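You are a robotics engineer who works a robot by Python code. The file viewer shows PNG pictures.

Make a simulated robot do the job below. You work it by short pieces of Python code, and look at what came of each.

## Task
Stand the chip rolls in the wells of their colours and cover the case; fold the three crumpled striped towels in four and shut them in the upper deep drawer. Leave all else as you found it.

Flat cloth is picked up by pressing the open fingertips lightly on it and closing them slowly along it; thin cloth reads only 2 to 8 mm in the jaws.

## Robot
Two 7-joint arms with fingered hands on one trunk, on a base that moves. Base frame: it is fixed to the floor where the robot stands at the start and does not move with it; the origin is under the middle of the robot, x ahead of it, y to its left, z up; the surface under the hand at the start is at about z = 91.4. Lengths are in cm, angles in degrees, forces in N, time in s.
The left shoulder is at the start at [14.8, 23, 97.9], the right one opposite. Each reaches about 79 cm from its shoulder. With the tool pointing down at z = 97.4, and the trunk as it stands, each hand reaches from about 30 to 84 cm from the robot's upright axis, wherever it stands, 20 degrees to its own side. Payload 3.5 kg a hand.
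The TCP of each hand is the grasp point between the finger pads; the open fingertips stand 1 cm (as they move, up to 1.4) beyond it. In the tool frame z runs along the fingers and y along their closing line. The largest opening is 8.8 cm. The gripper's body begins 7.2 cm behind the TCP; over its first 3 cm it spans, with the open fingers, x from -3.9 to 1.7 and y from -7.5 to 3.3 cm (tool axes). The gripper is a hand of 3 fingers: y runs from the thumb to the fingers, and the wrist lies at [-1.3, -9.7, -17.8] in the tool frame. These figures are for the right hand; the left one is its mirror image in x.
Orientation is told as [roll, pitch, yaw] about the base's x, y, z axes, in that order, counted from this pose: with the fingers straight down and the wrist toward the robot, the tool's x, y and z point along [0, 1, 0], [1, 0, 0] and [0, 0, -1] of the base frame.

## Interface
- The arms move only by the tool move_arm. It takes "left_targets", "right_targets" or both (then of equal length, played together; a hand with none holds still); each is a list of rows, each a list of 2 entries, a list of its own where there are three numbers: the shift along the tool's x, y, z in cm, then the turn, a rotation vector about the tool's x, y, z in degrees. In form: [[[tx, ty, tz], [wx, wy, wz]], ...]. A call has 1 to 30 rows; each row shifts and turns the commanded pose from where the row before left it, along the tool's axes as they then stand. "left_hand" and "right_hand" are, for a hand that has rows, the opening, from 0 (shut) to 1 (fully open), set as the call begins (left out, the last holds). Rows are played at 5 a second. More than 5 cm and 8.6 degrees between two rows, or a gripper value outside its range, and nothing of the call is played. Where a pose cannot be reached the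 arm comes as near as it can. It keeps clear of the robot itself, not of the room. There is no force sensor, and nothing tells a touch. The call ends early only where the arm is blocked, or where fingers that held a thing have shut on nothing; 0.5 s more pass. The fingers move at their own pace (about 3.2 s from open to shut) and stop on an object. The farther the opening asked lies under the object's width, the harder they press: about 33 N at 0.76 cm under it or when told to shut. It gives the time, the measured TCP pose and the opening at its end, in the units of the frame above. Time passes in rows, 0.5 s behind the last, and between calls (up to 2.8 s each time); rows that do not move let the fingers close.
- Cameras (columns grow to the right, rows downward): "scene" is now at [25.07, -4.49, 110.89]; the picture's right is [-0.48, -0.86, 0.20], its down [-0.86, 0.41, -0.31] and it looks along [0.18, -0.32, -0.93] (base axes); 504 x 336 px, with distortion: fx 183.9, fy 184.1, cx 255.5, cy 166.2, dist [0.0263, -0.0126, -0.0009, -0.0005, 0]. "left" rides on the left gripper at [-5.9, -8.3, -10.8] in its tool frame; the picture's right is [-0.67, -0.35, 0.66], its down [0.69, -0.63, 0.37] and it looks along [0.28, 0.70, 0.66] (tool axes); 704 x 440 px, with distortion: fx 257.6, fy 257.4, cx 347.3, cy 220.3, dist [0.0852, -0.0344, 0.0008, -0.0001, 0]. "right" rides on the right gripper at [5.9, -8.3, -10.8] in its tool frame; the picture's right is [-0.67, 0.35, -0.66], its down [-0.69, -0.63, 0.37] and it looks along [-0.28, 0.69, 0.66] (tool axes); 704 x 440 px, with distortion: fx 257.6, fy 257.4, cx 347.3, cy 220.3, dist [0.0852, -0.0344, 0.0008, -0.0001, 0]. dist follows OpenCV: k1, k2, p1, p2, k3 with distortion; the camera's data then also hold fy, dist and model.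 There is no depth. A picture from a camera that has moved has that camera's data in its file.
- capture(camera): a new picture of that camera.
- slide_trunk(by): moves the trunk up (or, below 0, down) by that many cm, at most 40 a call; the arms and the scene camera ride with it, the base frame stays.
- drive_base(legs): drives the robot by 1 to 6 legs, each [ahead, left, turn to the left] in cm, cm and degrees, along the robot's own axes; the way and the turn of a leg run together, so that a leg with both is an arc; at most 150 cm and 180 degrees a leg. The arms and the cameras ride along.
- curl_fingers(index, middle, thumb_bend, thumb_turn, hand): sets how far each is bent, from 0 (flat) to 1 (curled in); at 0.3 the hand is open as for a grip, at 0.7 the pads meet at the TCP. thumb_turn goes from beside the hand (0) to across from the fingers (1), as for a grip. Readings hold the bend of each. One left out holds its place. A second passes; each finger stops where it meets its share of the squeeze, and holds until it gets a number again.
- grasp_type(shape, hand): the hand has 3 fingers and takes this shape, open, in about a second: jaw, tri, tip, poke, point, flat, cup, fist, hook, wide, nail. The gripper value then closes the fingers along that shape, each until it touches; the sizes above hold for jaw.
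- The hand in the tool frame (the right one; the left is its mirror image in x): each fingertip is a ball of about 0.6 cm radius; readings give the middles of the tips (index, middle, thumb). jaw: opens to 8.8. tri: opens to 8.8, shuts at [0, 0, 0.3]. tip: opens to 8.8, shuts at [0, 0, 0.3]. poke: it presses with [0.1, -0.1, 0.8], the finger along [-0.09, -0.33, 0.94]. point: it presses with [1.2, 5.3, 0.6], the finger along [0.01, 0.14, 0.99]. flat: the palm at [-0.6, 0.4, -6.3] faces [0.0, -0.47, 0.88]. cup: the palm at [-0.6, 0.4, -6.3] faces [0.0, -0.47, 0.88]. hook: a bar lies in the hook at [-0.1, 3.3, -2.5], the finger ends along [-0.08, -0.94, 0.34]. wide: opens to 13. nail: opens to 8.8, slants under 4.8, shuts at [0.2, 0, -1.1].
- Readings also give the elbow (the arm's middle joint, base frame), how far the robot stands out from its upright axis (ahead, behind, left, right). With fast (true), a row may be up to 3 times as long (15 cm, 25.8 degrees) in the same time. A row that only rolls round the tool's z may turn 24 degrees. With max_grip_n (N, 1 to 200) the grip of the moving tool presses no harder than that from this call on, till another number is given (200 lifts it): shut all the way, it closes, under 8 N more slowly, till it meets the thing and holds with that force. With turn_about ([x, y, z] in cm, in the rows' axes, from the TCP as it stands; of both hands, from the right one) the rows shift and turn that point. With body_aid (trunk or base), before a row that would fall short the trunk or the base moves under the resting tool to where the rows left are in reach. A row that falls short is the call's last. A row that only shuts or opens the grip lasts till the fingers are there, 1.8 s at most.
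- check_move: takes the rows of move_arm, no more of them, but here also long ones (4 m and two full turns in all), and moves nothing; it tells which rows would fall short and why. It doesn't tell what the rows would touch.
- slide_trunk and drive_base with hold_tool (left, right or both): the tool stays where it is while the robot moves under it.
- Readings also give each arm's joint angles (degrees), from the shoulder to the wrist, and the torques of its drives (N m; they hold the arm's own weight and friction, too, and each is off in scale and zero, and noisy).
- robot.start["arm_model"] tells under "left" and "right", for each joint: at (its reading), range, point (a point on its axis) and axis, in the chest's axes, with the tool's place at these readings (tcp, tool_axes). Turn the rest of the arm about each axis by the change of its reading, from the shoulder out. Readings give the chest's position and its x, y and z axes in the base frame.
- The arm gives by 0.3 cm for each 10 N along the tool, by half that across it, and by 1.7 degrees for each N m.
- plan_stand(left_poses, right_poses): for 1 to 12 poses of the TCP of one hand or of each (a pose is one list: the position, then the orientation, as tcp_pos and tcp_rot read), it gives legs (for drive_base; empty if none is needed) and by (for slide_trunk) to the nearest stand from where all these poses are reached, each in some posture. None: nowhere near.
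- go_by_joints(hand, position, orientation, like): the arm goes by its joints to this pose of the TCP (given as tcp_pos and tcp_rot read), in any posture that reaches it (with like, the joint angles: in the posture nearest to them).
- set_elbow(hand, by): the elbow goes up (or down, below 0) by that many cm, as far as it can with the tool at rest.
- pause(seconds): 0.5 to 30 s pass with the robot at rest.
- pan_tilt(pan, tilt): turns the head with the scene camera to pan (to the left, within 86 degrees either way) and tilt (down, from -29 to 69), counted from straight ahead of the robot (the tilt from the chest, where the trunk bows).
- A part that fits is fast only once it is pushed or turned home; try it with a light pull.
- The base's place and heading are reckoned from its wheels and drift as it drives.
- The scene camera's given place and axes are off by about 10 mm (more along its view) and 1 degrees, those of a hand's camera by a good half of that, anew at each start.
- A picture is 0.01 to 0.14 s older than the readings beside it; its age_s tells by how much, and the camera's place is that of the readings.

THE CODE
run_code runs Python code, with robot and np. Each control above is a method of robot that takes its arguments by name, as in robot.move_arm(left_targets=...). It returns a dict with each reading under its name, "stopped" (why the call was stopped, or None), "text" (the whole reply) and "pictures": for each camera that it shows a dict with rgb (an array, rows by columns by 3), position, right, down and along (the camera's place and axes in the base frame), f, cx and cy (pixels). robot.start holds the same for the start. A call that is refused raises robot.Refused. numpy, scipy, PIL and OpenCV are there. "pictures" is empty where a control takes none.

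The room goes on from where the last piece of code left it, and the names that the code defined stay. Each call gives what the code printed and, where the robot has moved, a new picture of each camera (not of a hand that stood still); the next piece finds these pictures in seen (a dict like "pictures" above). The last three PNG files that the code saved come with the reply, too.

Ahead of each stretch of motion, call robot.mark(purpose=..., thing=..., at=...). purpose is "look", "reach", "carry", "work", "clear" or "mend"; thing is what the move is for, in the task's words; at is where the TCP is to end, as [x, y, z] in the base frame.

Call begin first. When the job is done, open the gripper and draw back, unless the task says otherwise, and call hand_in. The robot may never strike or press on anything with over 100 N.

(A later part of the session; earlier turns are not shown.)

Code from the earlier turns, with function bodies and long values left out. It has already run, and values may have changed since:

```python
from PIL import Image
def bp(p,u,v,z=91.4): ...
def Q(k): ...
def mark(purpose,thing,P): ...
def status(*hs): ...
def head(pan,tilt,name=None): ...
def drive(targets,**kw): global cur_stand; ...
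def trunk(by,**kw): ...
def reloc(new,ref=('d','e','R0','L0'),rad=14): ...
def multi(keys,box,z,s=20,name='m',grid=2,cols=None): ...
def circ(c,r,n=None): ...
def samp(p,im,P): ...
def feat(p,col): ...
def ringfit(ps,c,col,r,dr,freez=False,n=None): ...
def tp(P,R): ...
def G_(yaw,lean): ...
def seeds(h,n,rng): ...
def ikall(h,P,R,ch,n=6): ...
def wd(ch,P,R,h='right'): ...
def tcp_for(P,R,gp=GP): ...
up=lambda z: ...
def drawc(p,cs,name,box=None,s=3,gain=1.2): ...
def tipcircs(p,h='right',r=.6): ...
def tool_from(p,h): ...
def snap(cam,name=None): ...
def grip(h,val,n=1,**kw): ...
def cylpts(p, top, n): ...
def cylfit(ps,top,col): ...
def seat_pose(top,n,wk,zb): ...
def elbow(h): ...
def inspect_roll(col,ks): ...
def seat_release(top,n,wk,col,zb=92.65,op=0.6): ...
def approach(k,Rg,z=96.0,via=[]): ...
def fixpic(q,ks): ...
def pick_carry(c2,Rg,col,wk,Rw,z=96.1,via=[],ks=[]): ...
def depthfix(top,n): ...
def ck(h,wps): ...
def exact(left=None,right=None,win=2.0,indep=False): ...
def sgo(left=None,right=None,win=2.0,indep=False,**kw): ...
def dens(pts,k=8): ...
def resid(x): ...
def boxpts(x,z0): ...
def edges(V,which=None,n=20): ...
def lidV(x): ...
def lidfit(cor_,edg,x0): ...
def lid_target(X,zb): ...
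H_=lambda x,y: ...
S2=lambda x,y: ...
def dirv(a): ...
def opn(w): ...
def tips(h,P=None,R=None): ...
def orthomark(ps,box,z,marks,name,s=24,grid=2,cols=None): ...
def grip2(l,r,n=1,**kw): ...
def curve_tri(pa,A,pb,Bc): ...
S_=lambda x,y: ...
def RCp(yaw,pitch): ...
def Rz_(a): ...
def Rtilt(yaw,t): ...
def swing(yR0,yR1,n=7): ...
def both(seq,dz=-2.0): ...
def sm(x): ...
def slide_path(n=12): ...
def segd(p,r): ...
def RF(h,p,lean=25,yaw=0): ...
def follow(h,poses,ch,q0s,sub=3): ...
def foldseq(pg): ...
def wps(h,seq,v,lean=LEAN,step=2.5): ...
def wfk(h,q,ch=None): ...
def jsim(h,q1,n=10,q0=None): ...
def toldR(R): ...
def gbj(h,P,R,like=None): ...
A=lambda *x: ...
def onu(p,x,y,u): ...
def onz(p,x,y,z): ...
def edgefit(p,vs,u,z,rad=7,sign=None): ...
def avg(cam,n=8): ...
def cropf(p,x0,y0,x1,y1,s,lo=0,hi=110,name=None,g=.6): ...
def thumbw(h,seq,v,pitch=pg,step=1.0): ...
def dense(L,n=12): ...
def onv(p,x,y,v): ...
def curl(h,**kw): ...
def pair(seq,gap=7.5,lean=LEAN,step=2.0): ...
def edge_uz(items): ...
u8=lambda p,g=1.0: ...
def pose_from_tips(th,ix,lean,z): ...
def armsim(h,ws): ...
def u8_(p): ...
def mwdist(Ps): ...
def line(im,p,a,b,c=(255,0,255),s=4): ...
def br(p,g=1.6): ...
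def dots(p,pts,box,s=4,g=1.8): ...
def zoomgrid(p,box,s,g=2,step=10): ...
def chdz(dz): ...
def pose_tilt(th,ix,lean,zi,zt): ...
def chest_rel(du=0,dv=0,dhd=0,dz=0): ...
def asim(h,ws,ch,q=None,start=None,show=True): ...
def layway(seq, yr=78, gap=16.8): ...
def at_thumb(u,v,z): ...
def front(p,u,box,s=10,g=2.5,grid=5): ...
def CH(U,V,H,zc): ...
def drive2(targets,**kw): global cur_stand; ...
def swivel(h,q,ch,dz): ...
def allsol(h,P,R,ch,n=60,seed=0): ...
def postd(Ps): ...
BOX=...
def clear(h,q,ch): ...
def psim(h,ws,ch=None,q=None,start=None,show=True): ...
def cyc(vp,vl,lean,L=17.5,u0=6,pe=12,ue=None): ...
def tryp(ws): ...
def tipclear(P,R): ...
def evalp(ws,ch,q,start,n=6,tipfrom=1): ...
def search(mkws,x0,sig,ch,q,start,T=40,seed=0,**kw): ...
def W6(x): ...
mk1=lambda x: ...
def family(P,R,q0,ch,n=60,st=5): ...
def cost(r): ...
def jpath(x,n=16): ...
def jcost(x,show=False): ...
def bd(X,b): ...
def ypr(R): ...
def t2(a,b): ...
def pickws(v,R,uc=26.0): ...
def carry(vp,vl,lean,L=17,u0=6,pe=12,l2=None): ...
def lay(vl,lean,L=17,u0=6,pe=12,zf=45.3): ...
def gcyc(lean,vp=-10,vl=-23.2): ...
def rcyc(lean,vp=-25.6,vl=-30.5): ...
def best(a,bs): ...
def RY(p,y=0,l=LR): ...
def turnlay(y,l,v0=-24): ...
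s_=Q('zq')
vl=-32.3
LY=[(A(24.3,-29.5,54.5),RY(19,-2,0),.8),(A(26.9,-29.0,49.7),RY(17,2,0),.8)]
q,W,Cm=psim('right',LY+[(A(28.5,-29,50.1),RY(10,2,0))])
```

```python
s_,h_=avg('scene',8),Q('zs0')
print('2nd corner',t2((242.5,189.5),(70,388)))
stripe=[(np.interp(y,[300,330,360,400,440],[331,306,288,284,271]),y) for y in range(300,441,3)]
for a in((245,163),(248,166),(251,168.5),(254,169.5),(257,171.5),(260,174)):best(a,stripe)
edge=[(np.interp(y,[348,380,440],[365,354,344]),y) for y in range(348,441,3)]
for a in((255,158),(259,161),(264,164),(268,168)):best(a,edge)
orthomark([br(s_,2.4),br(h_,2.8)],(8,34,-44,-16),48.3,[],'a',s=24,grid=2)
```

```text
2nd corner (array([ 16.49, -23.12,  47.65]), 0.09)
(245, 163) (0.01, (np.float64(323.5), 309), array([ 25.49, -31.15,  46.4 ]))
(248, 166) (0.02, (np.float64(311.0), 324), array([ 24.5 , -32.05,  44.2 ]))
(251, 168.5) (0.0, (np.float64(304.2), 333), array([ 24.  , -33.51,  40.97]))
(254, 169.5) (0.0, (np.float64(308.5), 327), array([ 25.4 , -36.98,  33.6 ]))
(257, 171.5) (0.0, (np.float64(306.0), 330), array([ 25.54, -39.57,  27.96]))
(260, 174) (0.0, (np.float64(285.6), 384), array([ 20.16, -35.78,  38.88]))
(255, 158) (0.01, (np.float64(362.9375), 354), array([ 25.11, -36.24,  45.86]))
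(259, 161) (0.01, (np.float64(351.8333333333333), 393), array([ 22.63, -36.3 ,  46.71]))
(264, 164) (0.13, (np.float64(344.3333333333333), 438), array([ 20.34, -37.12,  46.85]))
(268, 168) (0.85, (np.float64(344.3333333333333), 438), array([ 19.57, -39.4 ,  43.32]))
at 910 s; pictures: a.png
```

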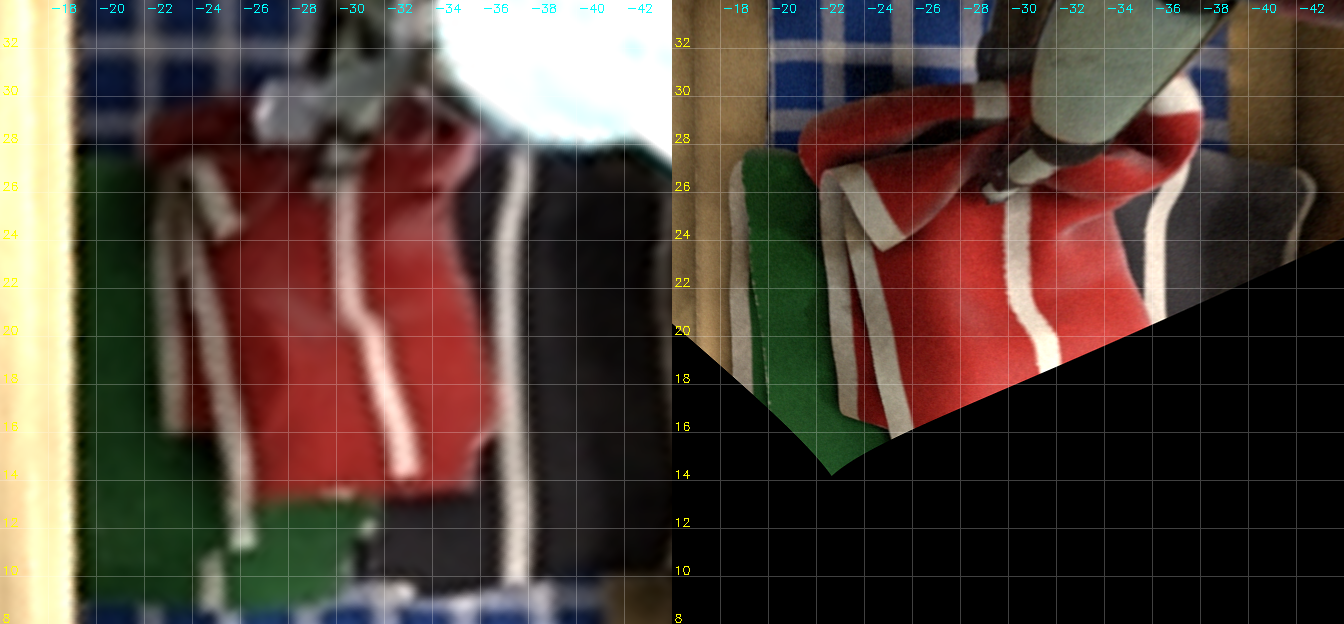

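```python
mark('mend','red striped towel, lay it straighter',A(27.3,-30.5,49.7))
UPW=[(A(21,-29.5,57.5),RY(18,0,0),1.2),(A(13,-30.5,65.5),RY(20,-5,0),1.4),(A(9,-31,65),RY(22,-8,0),1.0)]
LY=[(A(8.8,-31,62.5),RY(23,-8,0),1.0),(A(11.8,-31,60.3),RY(23,-8,0),1.0),(A(18,-30.8,59.2),RY(22,-5,0),1.1),(A(27.3,-30.3,49.7),RY(16,0,0),.9)]
q,W,Cm=psim('right',UPW+LY)
if W<.1 and Cm>1.8:
    sgo(right=UPW+LY[:3],win=1.5,quiet=True);snap('right','zt0');snap('scene','zt0s')
    Image.fromarray(zoomgrid(Q('zt0'),(80,120,480,440),3,2.6,20)).save('b.png')
    Image.fromarray(zoomgrid(avg('scene',4),(215,120,315,220),10,2.3,10)).save('a.png')
```

```text
[ 21.  -29.5  57.5] [ 101   46 -112   89   79  -42   67] el [ -1. -42.  96.] 0.03 [(2.7, 'collar', 'cab'), (4.2, 'wr', 'cab')]
[ 13.  -30.5  65.5] [ 110   64 -114  116   78  -52   82] el [ -7. -47. 103.] 0.03 [(5.7, 'back', 'cab'), (6.4, 'collar', 'hndl')]
[  9. -31.  65.] [ 109   68 -116  122   75  -54   87] el [ -9. -48. 103.] 0.01 [(7.6, 'back', 'frontin'), (8.4, 'back', 'front')]
[  8.8 -31.   62.5] [ 106   66 -116  119   72  -52   88] el [ -8. -48. 102.] 0.0 [(6.5, 'back', 'frontin'), (6.5, 'collar', 'front')]
[ 11.8 -31.   60.3] [ 104   60 -115  110   74  -50   84] el [ -6. -46. 100.] 0.01 [(6.5, 'collar', 'front'), (6.6, 'collar', 'frontin')]
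[ 18.  -30.8  59.2] [ 104   51 -114   96   83  -46   71] el [ -2. -44.  98.] 0.03 [(7.1, 'collar', 'hndl'), (7.2, 'back', 'cab')]
[ 27.3 -30.3  49.7] [  90   30 -108   56   91  -35   42] el [  2. -37.  88.] 0.02 [(2.6, 'collar', 'cab'), (3.6, 'wr', 'cab')]
at 919 s; pictures: scene, right, b.png, a.png
```

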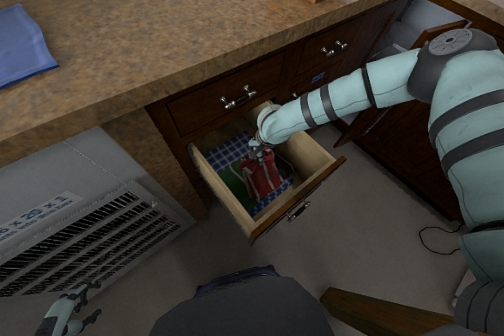

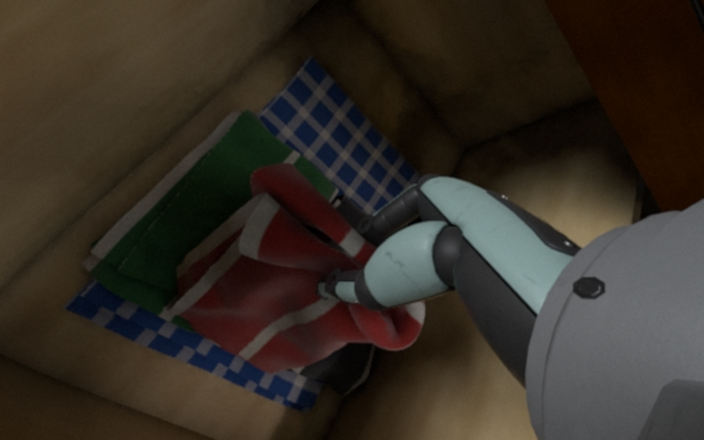

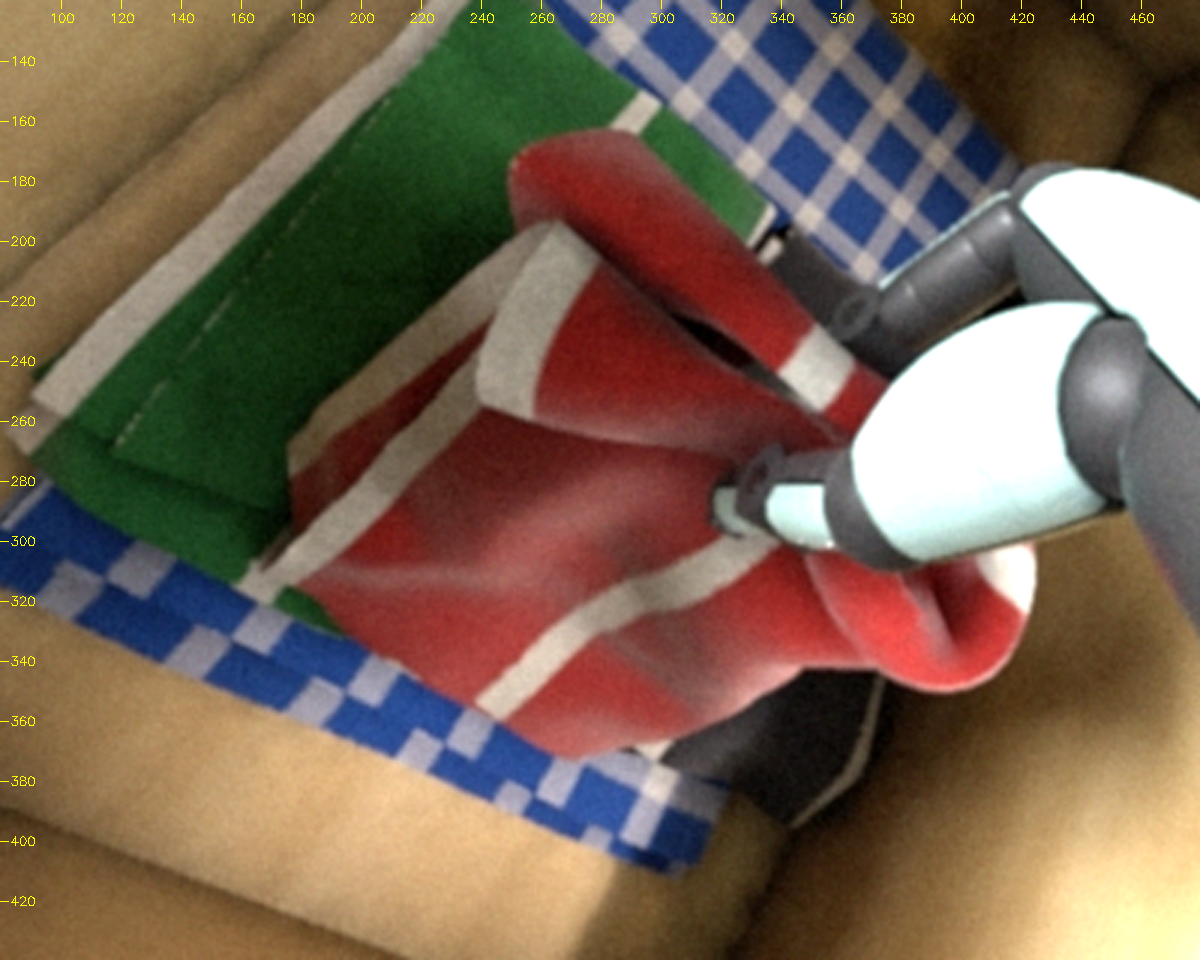

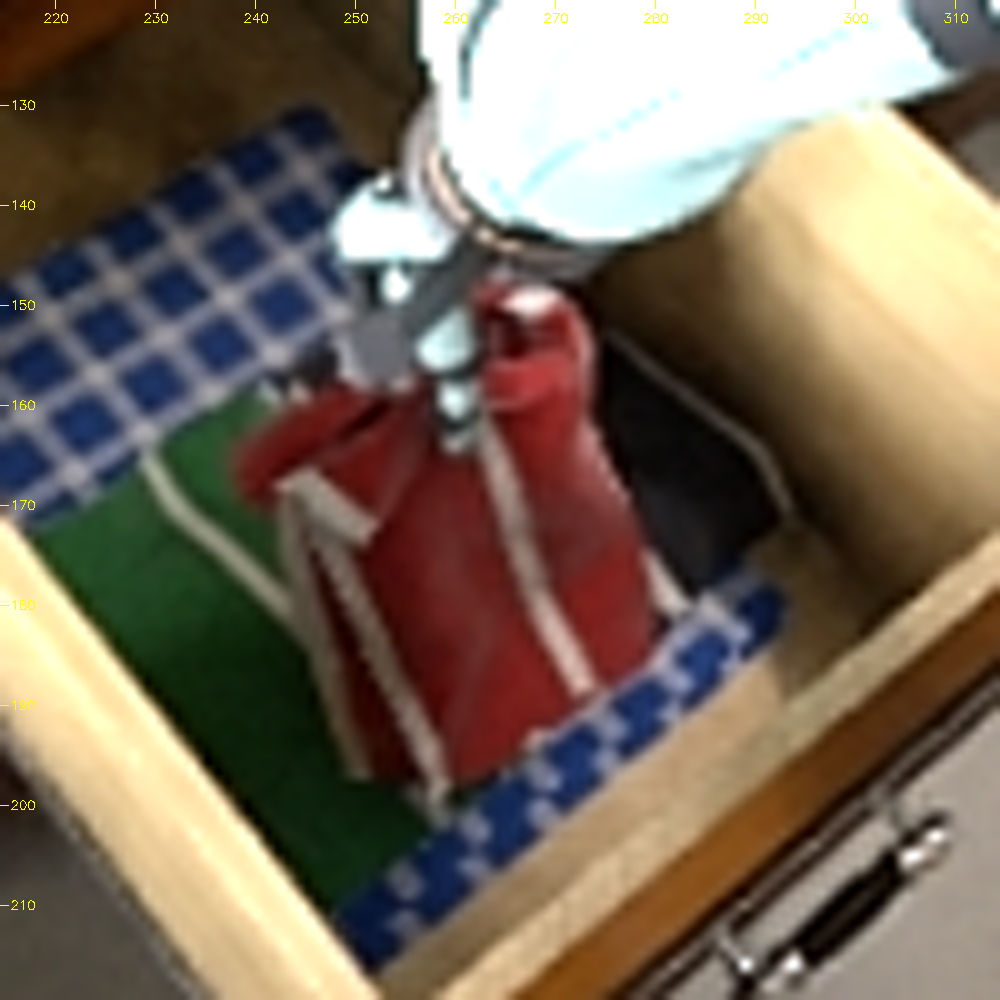

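```python
status()
print(LY)
print(BOX)
snap('scene','s.png'); snap('right','r.png')
```

```text
left P [11.93 21.08 60.44] rpy [-10.    -9.9  -24.98] w 3.99 cmd-meas [-0.02 -0.02  0.04] q [-41  41  -1 142  16 -31  45]
right P [ 18.11 -30.87  59.4 ] rpy [-0.27 22.02 -5.42] w 0.0 cmd-meas [-0.11  0.07 -0.2 ] q [ 106   51 -116   97   83  -45   73]
[(array([  8.8, -31. ,  62.5]), array([[ 0.14,  0.91, -0.39],
       [ 0.99, -0.13,  0.05],
       [ 0.  , -0.39, -0.92]]), 1.0), (array([ 11.8, -31. ,  60.3]), array([[ 0.14,  0.91, -0.39],
       [ 0.99, -0.13,  0.05],
       [ 0.  , -0.39, -0.92]]), 1.0), (array([ 18. , -30.8,  59.2]), array([[ 0.09,  0.92, -0.37],
       [ 1.  , -0.08,  0.03],
       [ 0.  , -0.37, -0.93]]), 1.1), (array([ 27.3, -30.3,  49.7]), array([[ 0.  ,  0.96, -0.28],
       [ 1.  ,  0.  ,  0.  ],
       [ 0.  , -0.28, -0.96]]), 0.9)]
{'front': (array([ -0.45, -49.3 ,  43.  ]), array([  1.45, -13.  ,  68.  ])), 'frontin': (array([  1.45, -46.5 ,  44.  ]), array([  2.65, -14.4 ,  67.  ])), 'lwall': (array([  1.45, -15.7 ,  44.  ]), array([ 60. , -14.3,  67. ])), 'rwall': (array([  1.45, -46.5 ,  44.  ]), array([ 60. , -45.1,  67. ])), 'cab': (array([ 31.3, -90. ,  67.5]), array([90. , -8. , 87.5])), 'hndl': (array([ 28., -37.,  78.]), array([ 31.3, -24. ,  80. ])), 'slab': (array([ 28.4, -90. ,  87.5]), array([90.  , 60.  , 91.47])), 'post': (array([-50. , -38.5,   0. ]), array([-39.5, -27.5, 250. ]))}
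at 919 s; pictures: none, as the robot has not moved
```

```python
from PIL import Image
s_=snap('scene');h_=snap('right')
Image.fromarray(s_['rgb']).resize((1512,1008),Image.LANCZOS).save('s.png')
Image.fromarray(h_['rgb']).resize((1408,880),Image.LANCZOS).save('r.png')
print(psim('right',[LY[3],(A(28.7,-30.3,50.1),RY(10,0,0)),(A(26.5,-30,55),RY(10,0,0)),(A(17.5,-28,65),RY(10,0,0))]))
```

```text
[ 27.3 -30.3  49.7] [  90   30 -109   56   93  -33   41] el [  2. -36.  88.] 0.02 [(2.6, 'collar', 'cab'), (3.6, 'wr', 'cab')]
[ 28.7 -30.3  50.1] [  91   30 -111   58   81  -27   50] el [  2. -37.  89.] 0.03 [(2.6, 'collar', 'cab'), (3.7, 'wr', 'cab')]
[ 26.5 -30.   55. ] [  97   40 -111   76   71  -32   66] el [  1. -40.  93.] 0.03 [(2.6, 'collar', 'cab'), (4.4, 'back', 'cab')]
[ 17.5 -28.   65. ] [ 106   59 -110  113   62  -50   88] el [ -5. -46. 101.] 0.03 [(2.7, 'back', 'cab'), (4.6, 'wr', 'hndl')]
(array([ 106.25,   59.3 , -109.74,  113.16,   62.45,  -49.56,   87.64]), 0.029653241352858913, 2.6)
at 919 s; pictures: s.png, r.png
```

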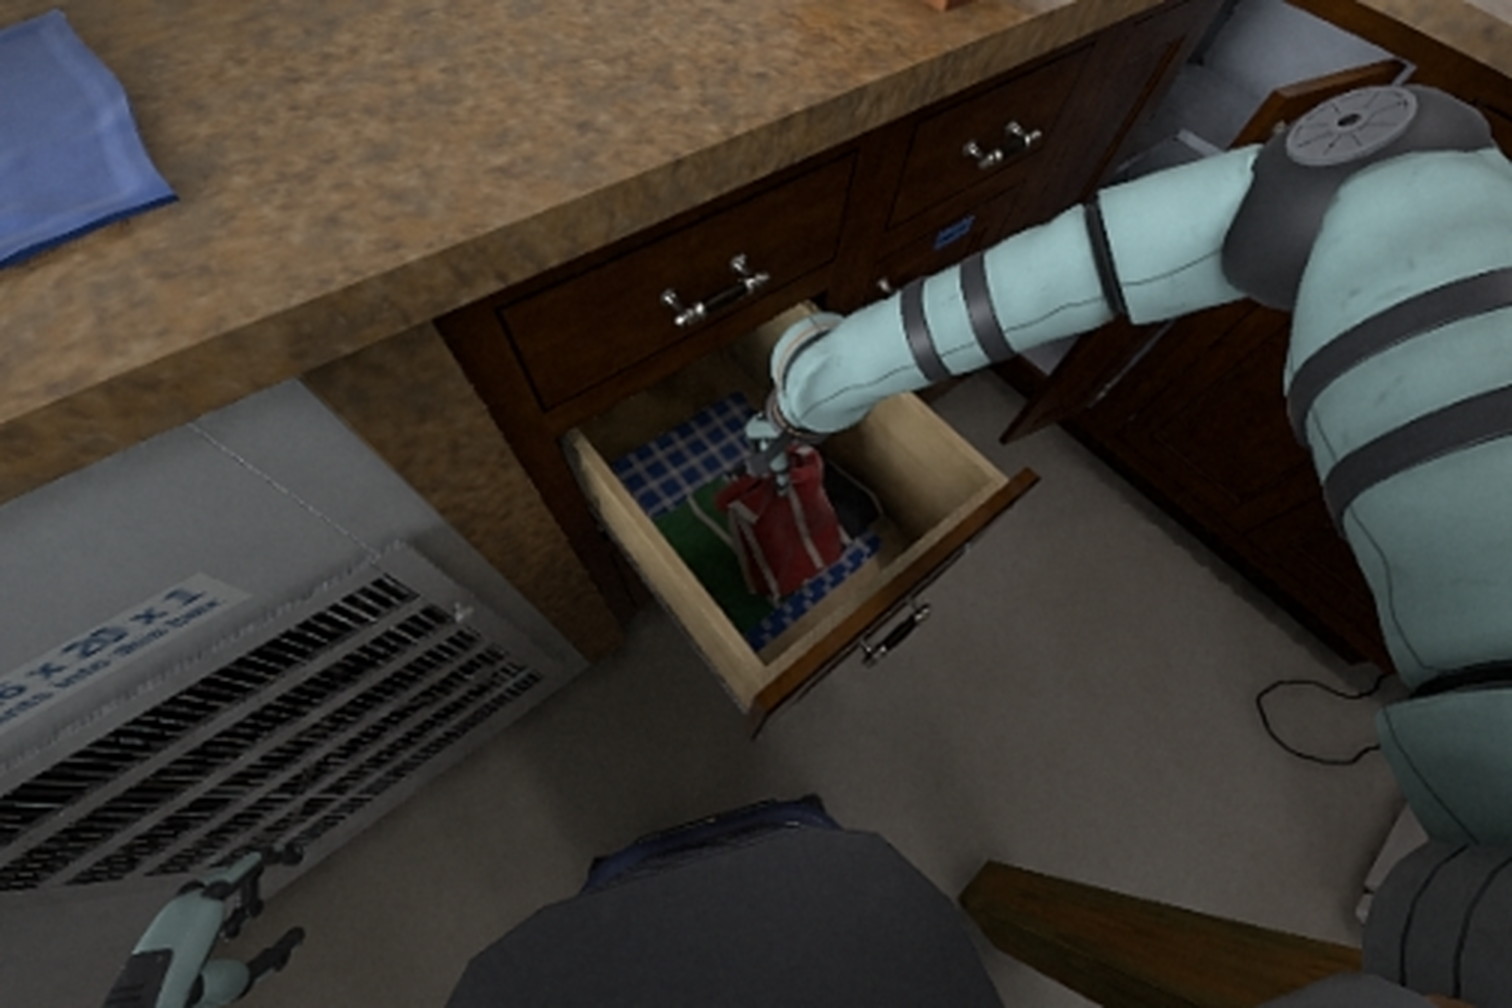

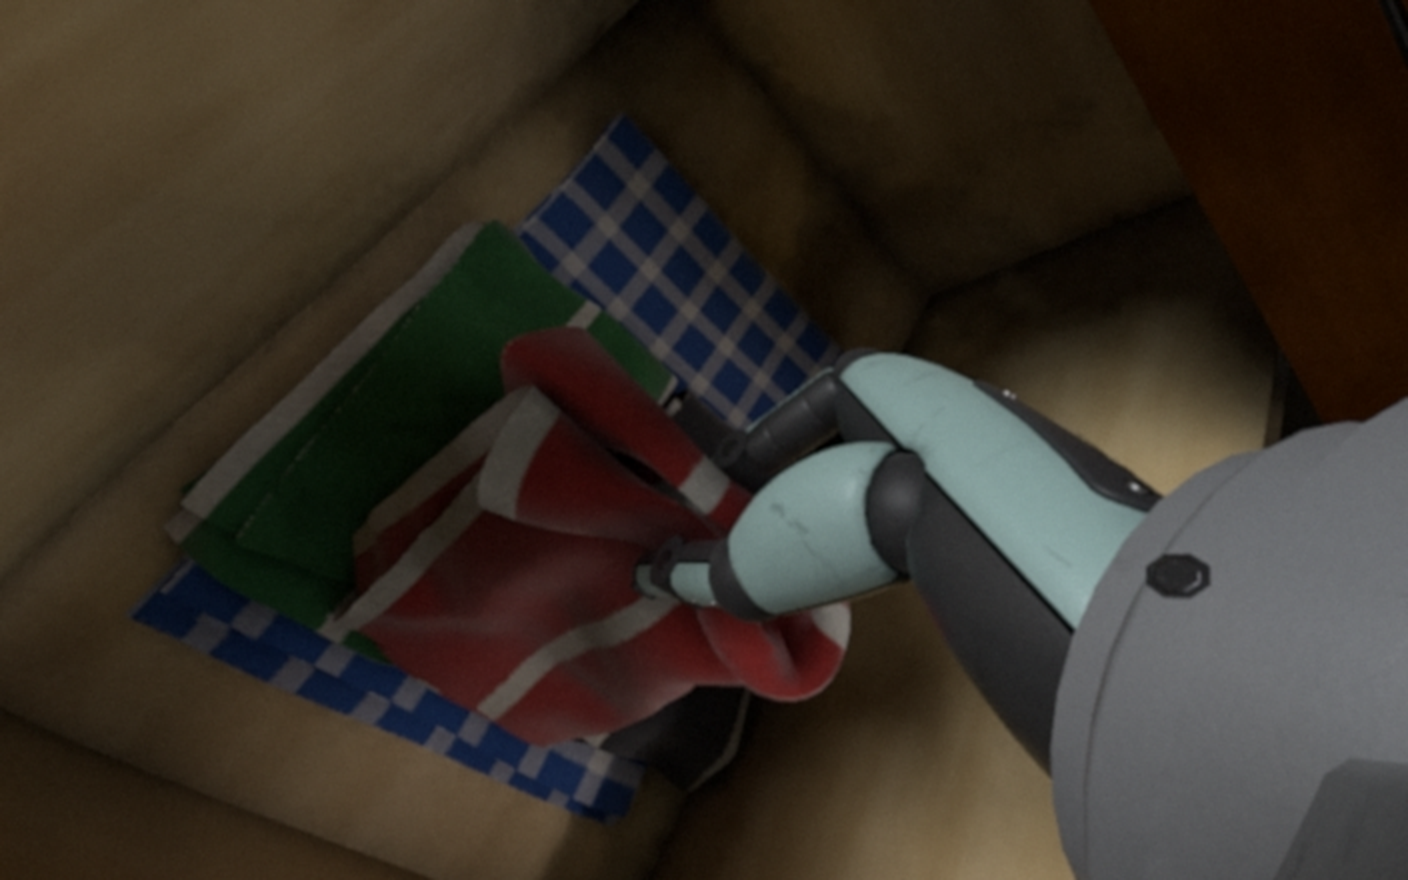

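```python
mark('carry','red striped towel',LY[3][0])
sgo(right=[LY[3]])
s_=snap('scene');h_=snap('right')
Image.fromarray(s_['rgb']).crop((170,110,350,250)).resize((1260,980),Image.LANCZOS).save('s.png')
Image.fromarray(h_['rgb']).resize((1408,880),Image.LANCZOS).save('r.png')
```

```text
right P [ 27.32 -30.33  49.86] rpy [ 0.1  16.2  -0.38] w 0.0 cmd-meas [-0.02  0.03 -0.16] q [  91   31 -109   58   90  -34   44]
at 923 s; pictures: scene, right, s.png, r.png
```

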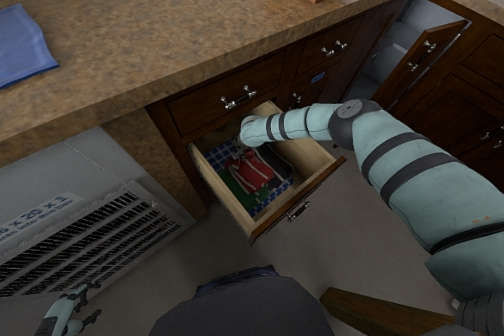

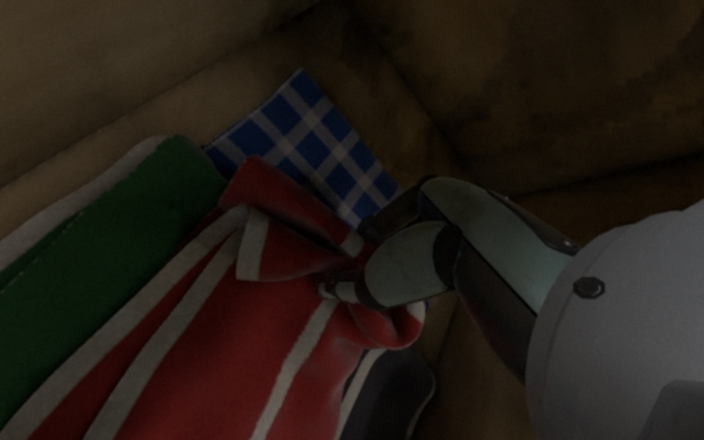

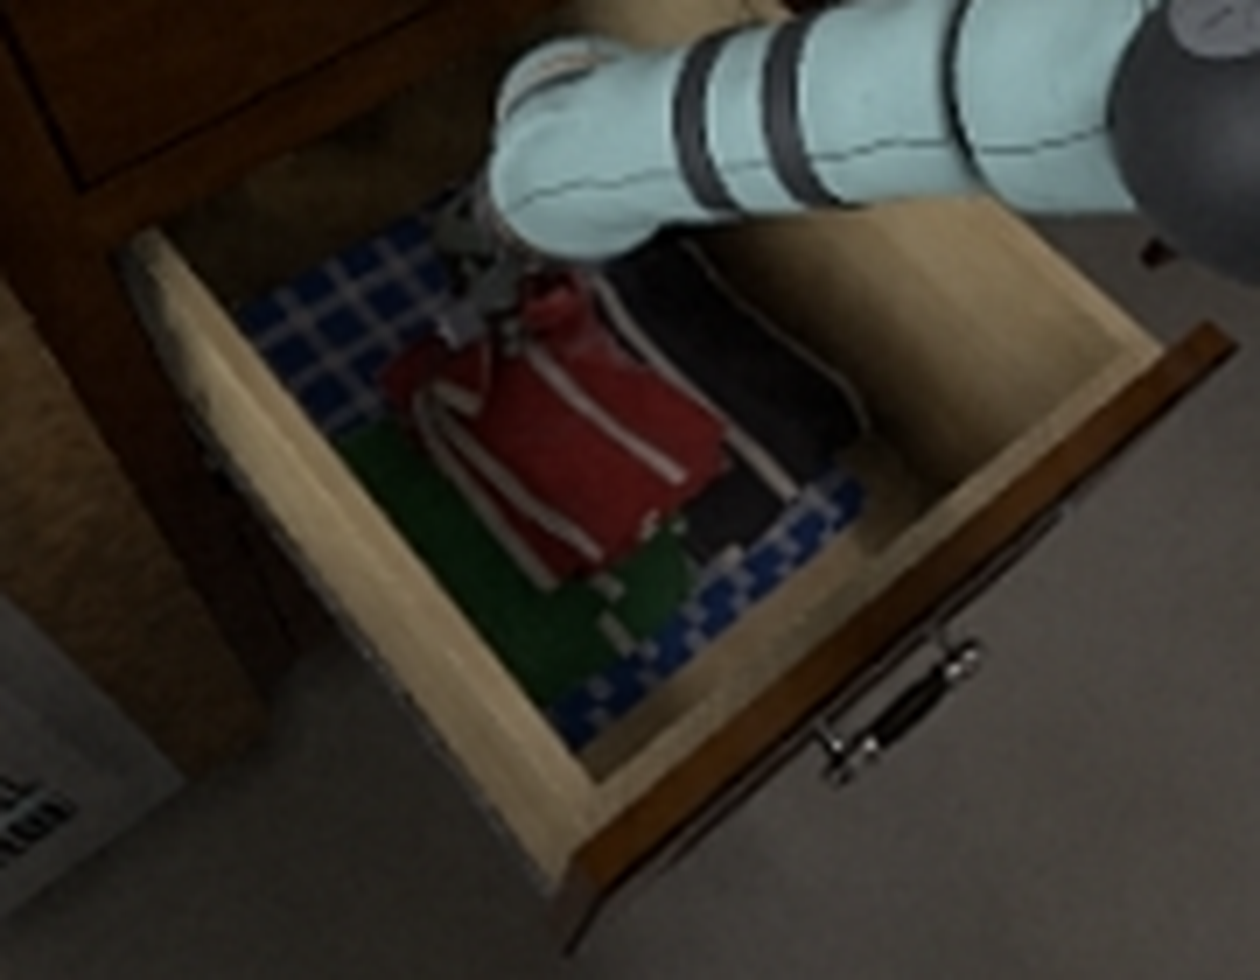

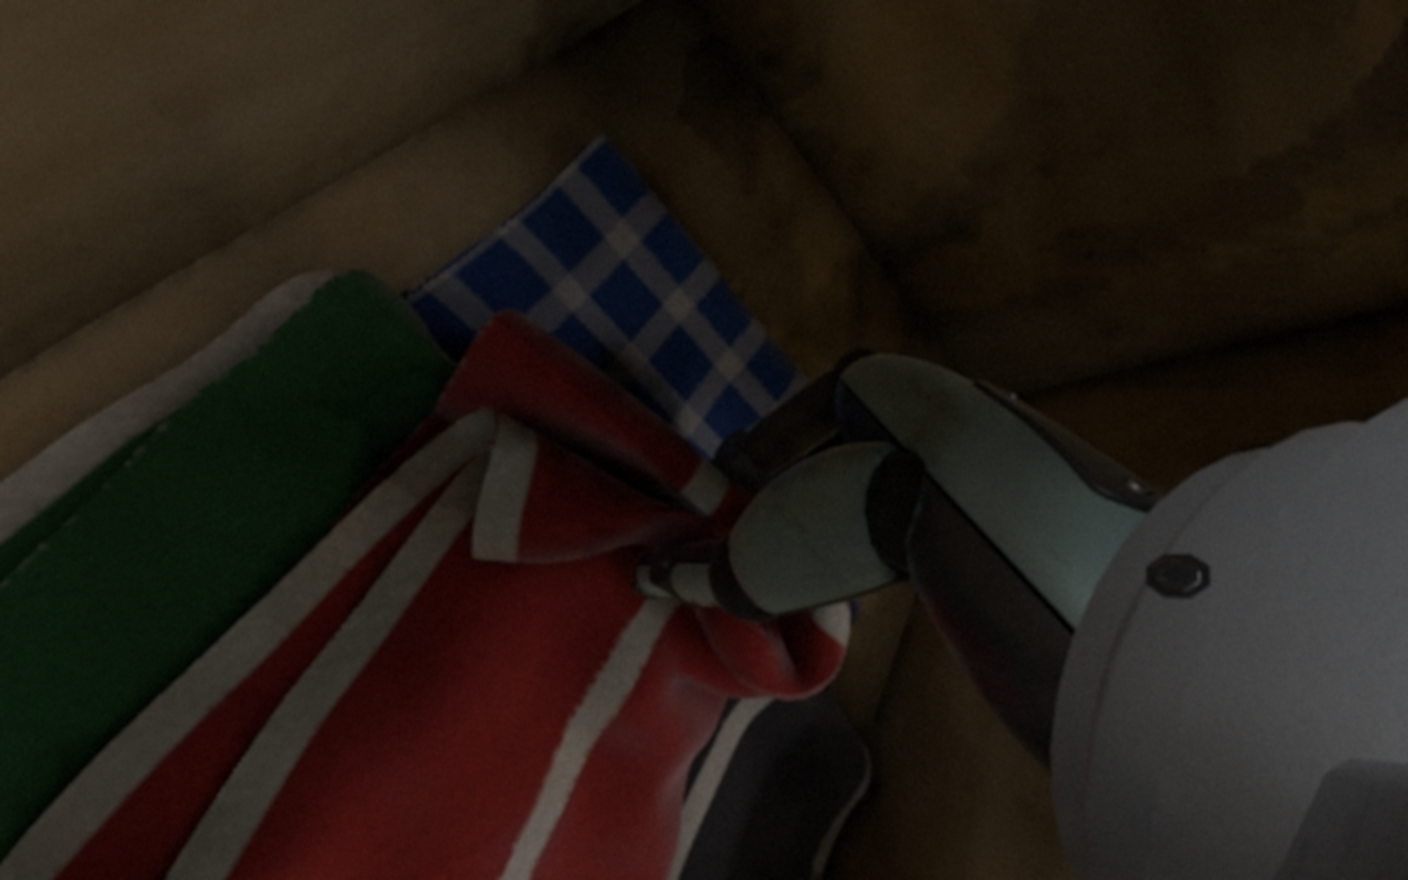

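```python
mark('clear','red striped towel',A(17.5,-28,65))
sgo(right=[(A(28.7,-30.3,50.1),RY(10,0,0),.3)],rh=opn(4.4))
s_=snap('scene');h_=snap('right')
print(tips('right'))
Image.fromarray(s_['rgb']).crop((170,110,350,250)).resize((1260,980),Image.LANCZOS).save('s.png')
Image.fromarray(np.clip(h_['rgb'].astype(float)*1.8,0,255).astype(np.uint8)).resize((1408,880),Image.LANCZOS).save('r.png')
```

```text
right P [ 28.74 -30.34  50.21] rpy [ 0.    9.9  -0.18] w 4.27 cmd-meas [-0.04  0.04 -0.11] q [  92   31 -112   60   78  -27   54]
[[ 31.49 -29.92  49.4 ]
 [ 31.51 -31.33  49.44]
 [ 25.85 -30.46  50.45]]
at 924 s; pictures: scene, right, s.png, r.png
```

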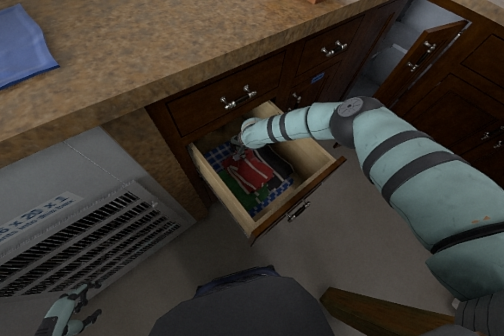

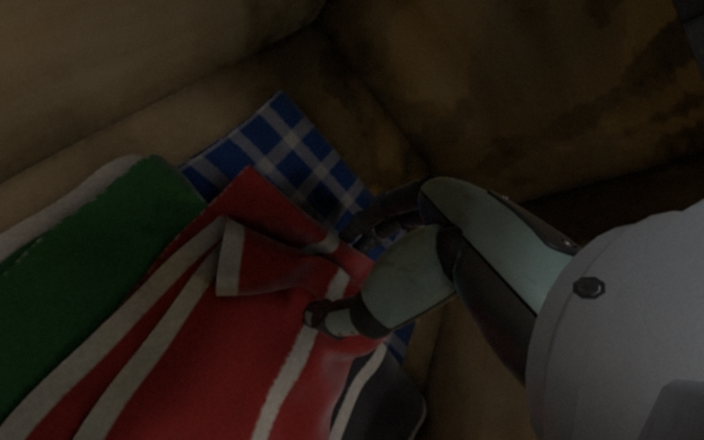

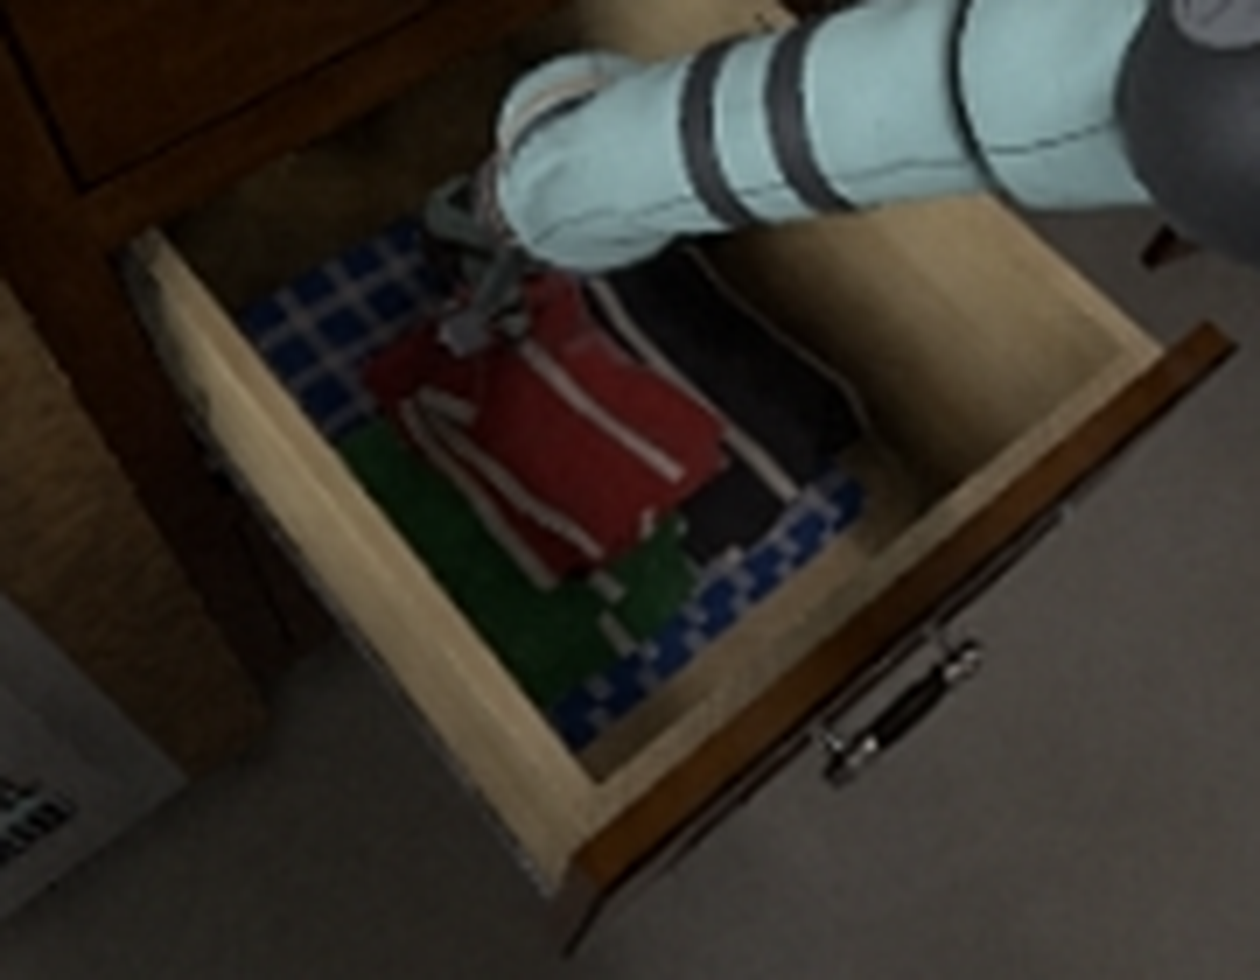

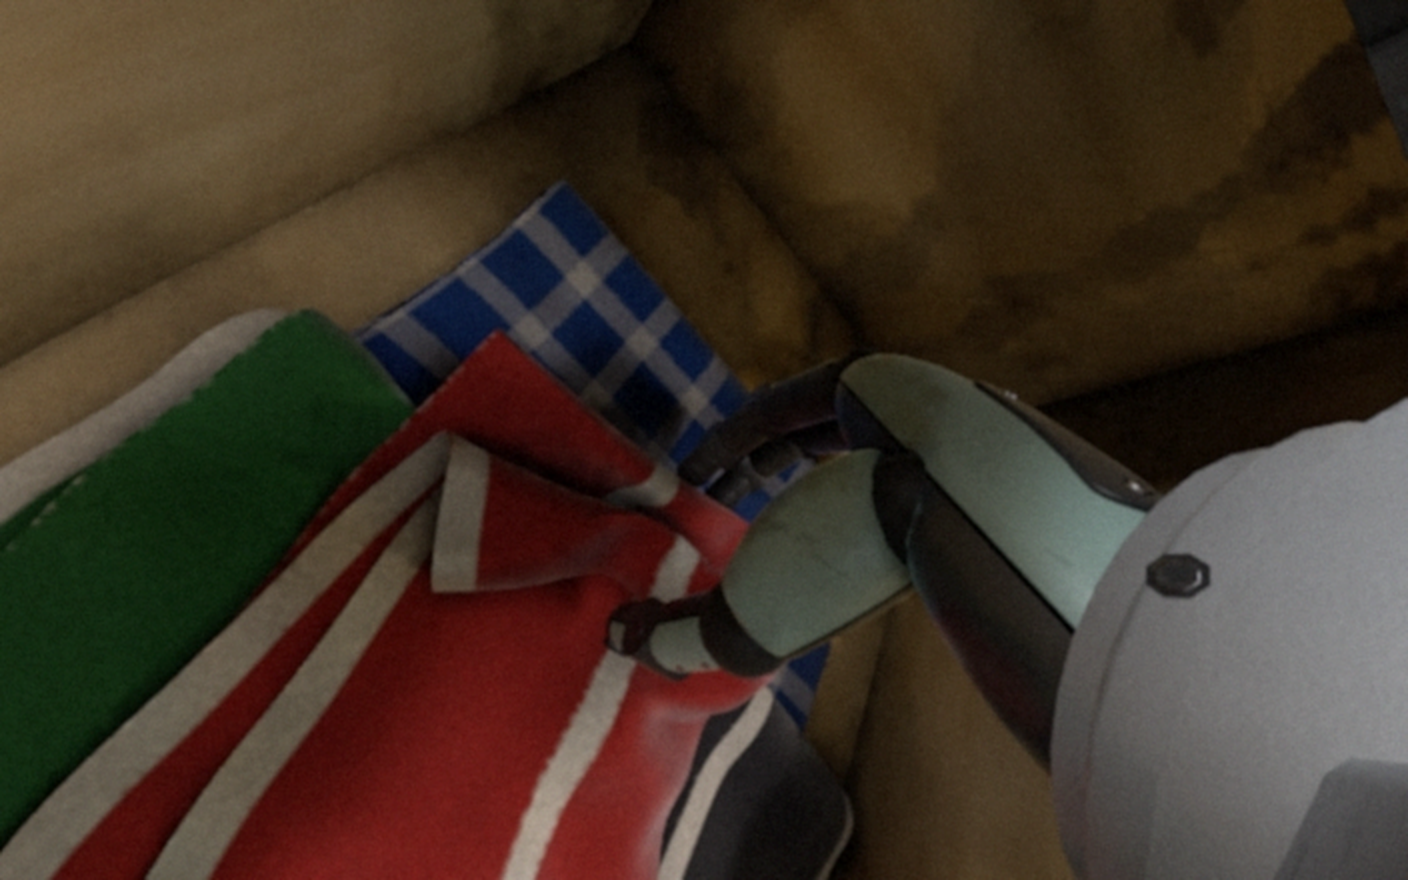

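```python
s_=avg('scene',8);h_=avg('right',8)
```

```text
at 924 s; pictures: none, as the robot has not moved
```

```python
Image.fromarray(zoomgrid(s_,(205,140,285,205),14,2.2,5)).save('s.png')
Image.fromarray(zoomgrid(h_,(140,140,420,370),5,2.4,10)).save('r.png')
orthomark([br(s_,2),br(h_,2.4)],(6,38,-46,-15),48.5,[],'o',24,2)
```

```text
at 924 s; pictures: s.png, r.png, o.png
```

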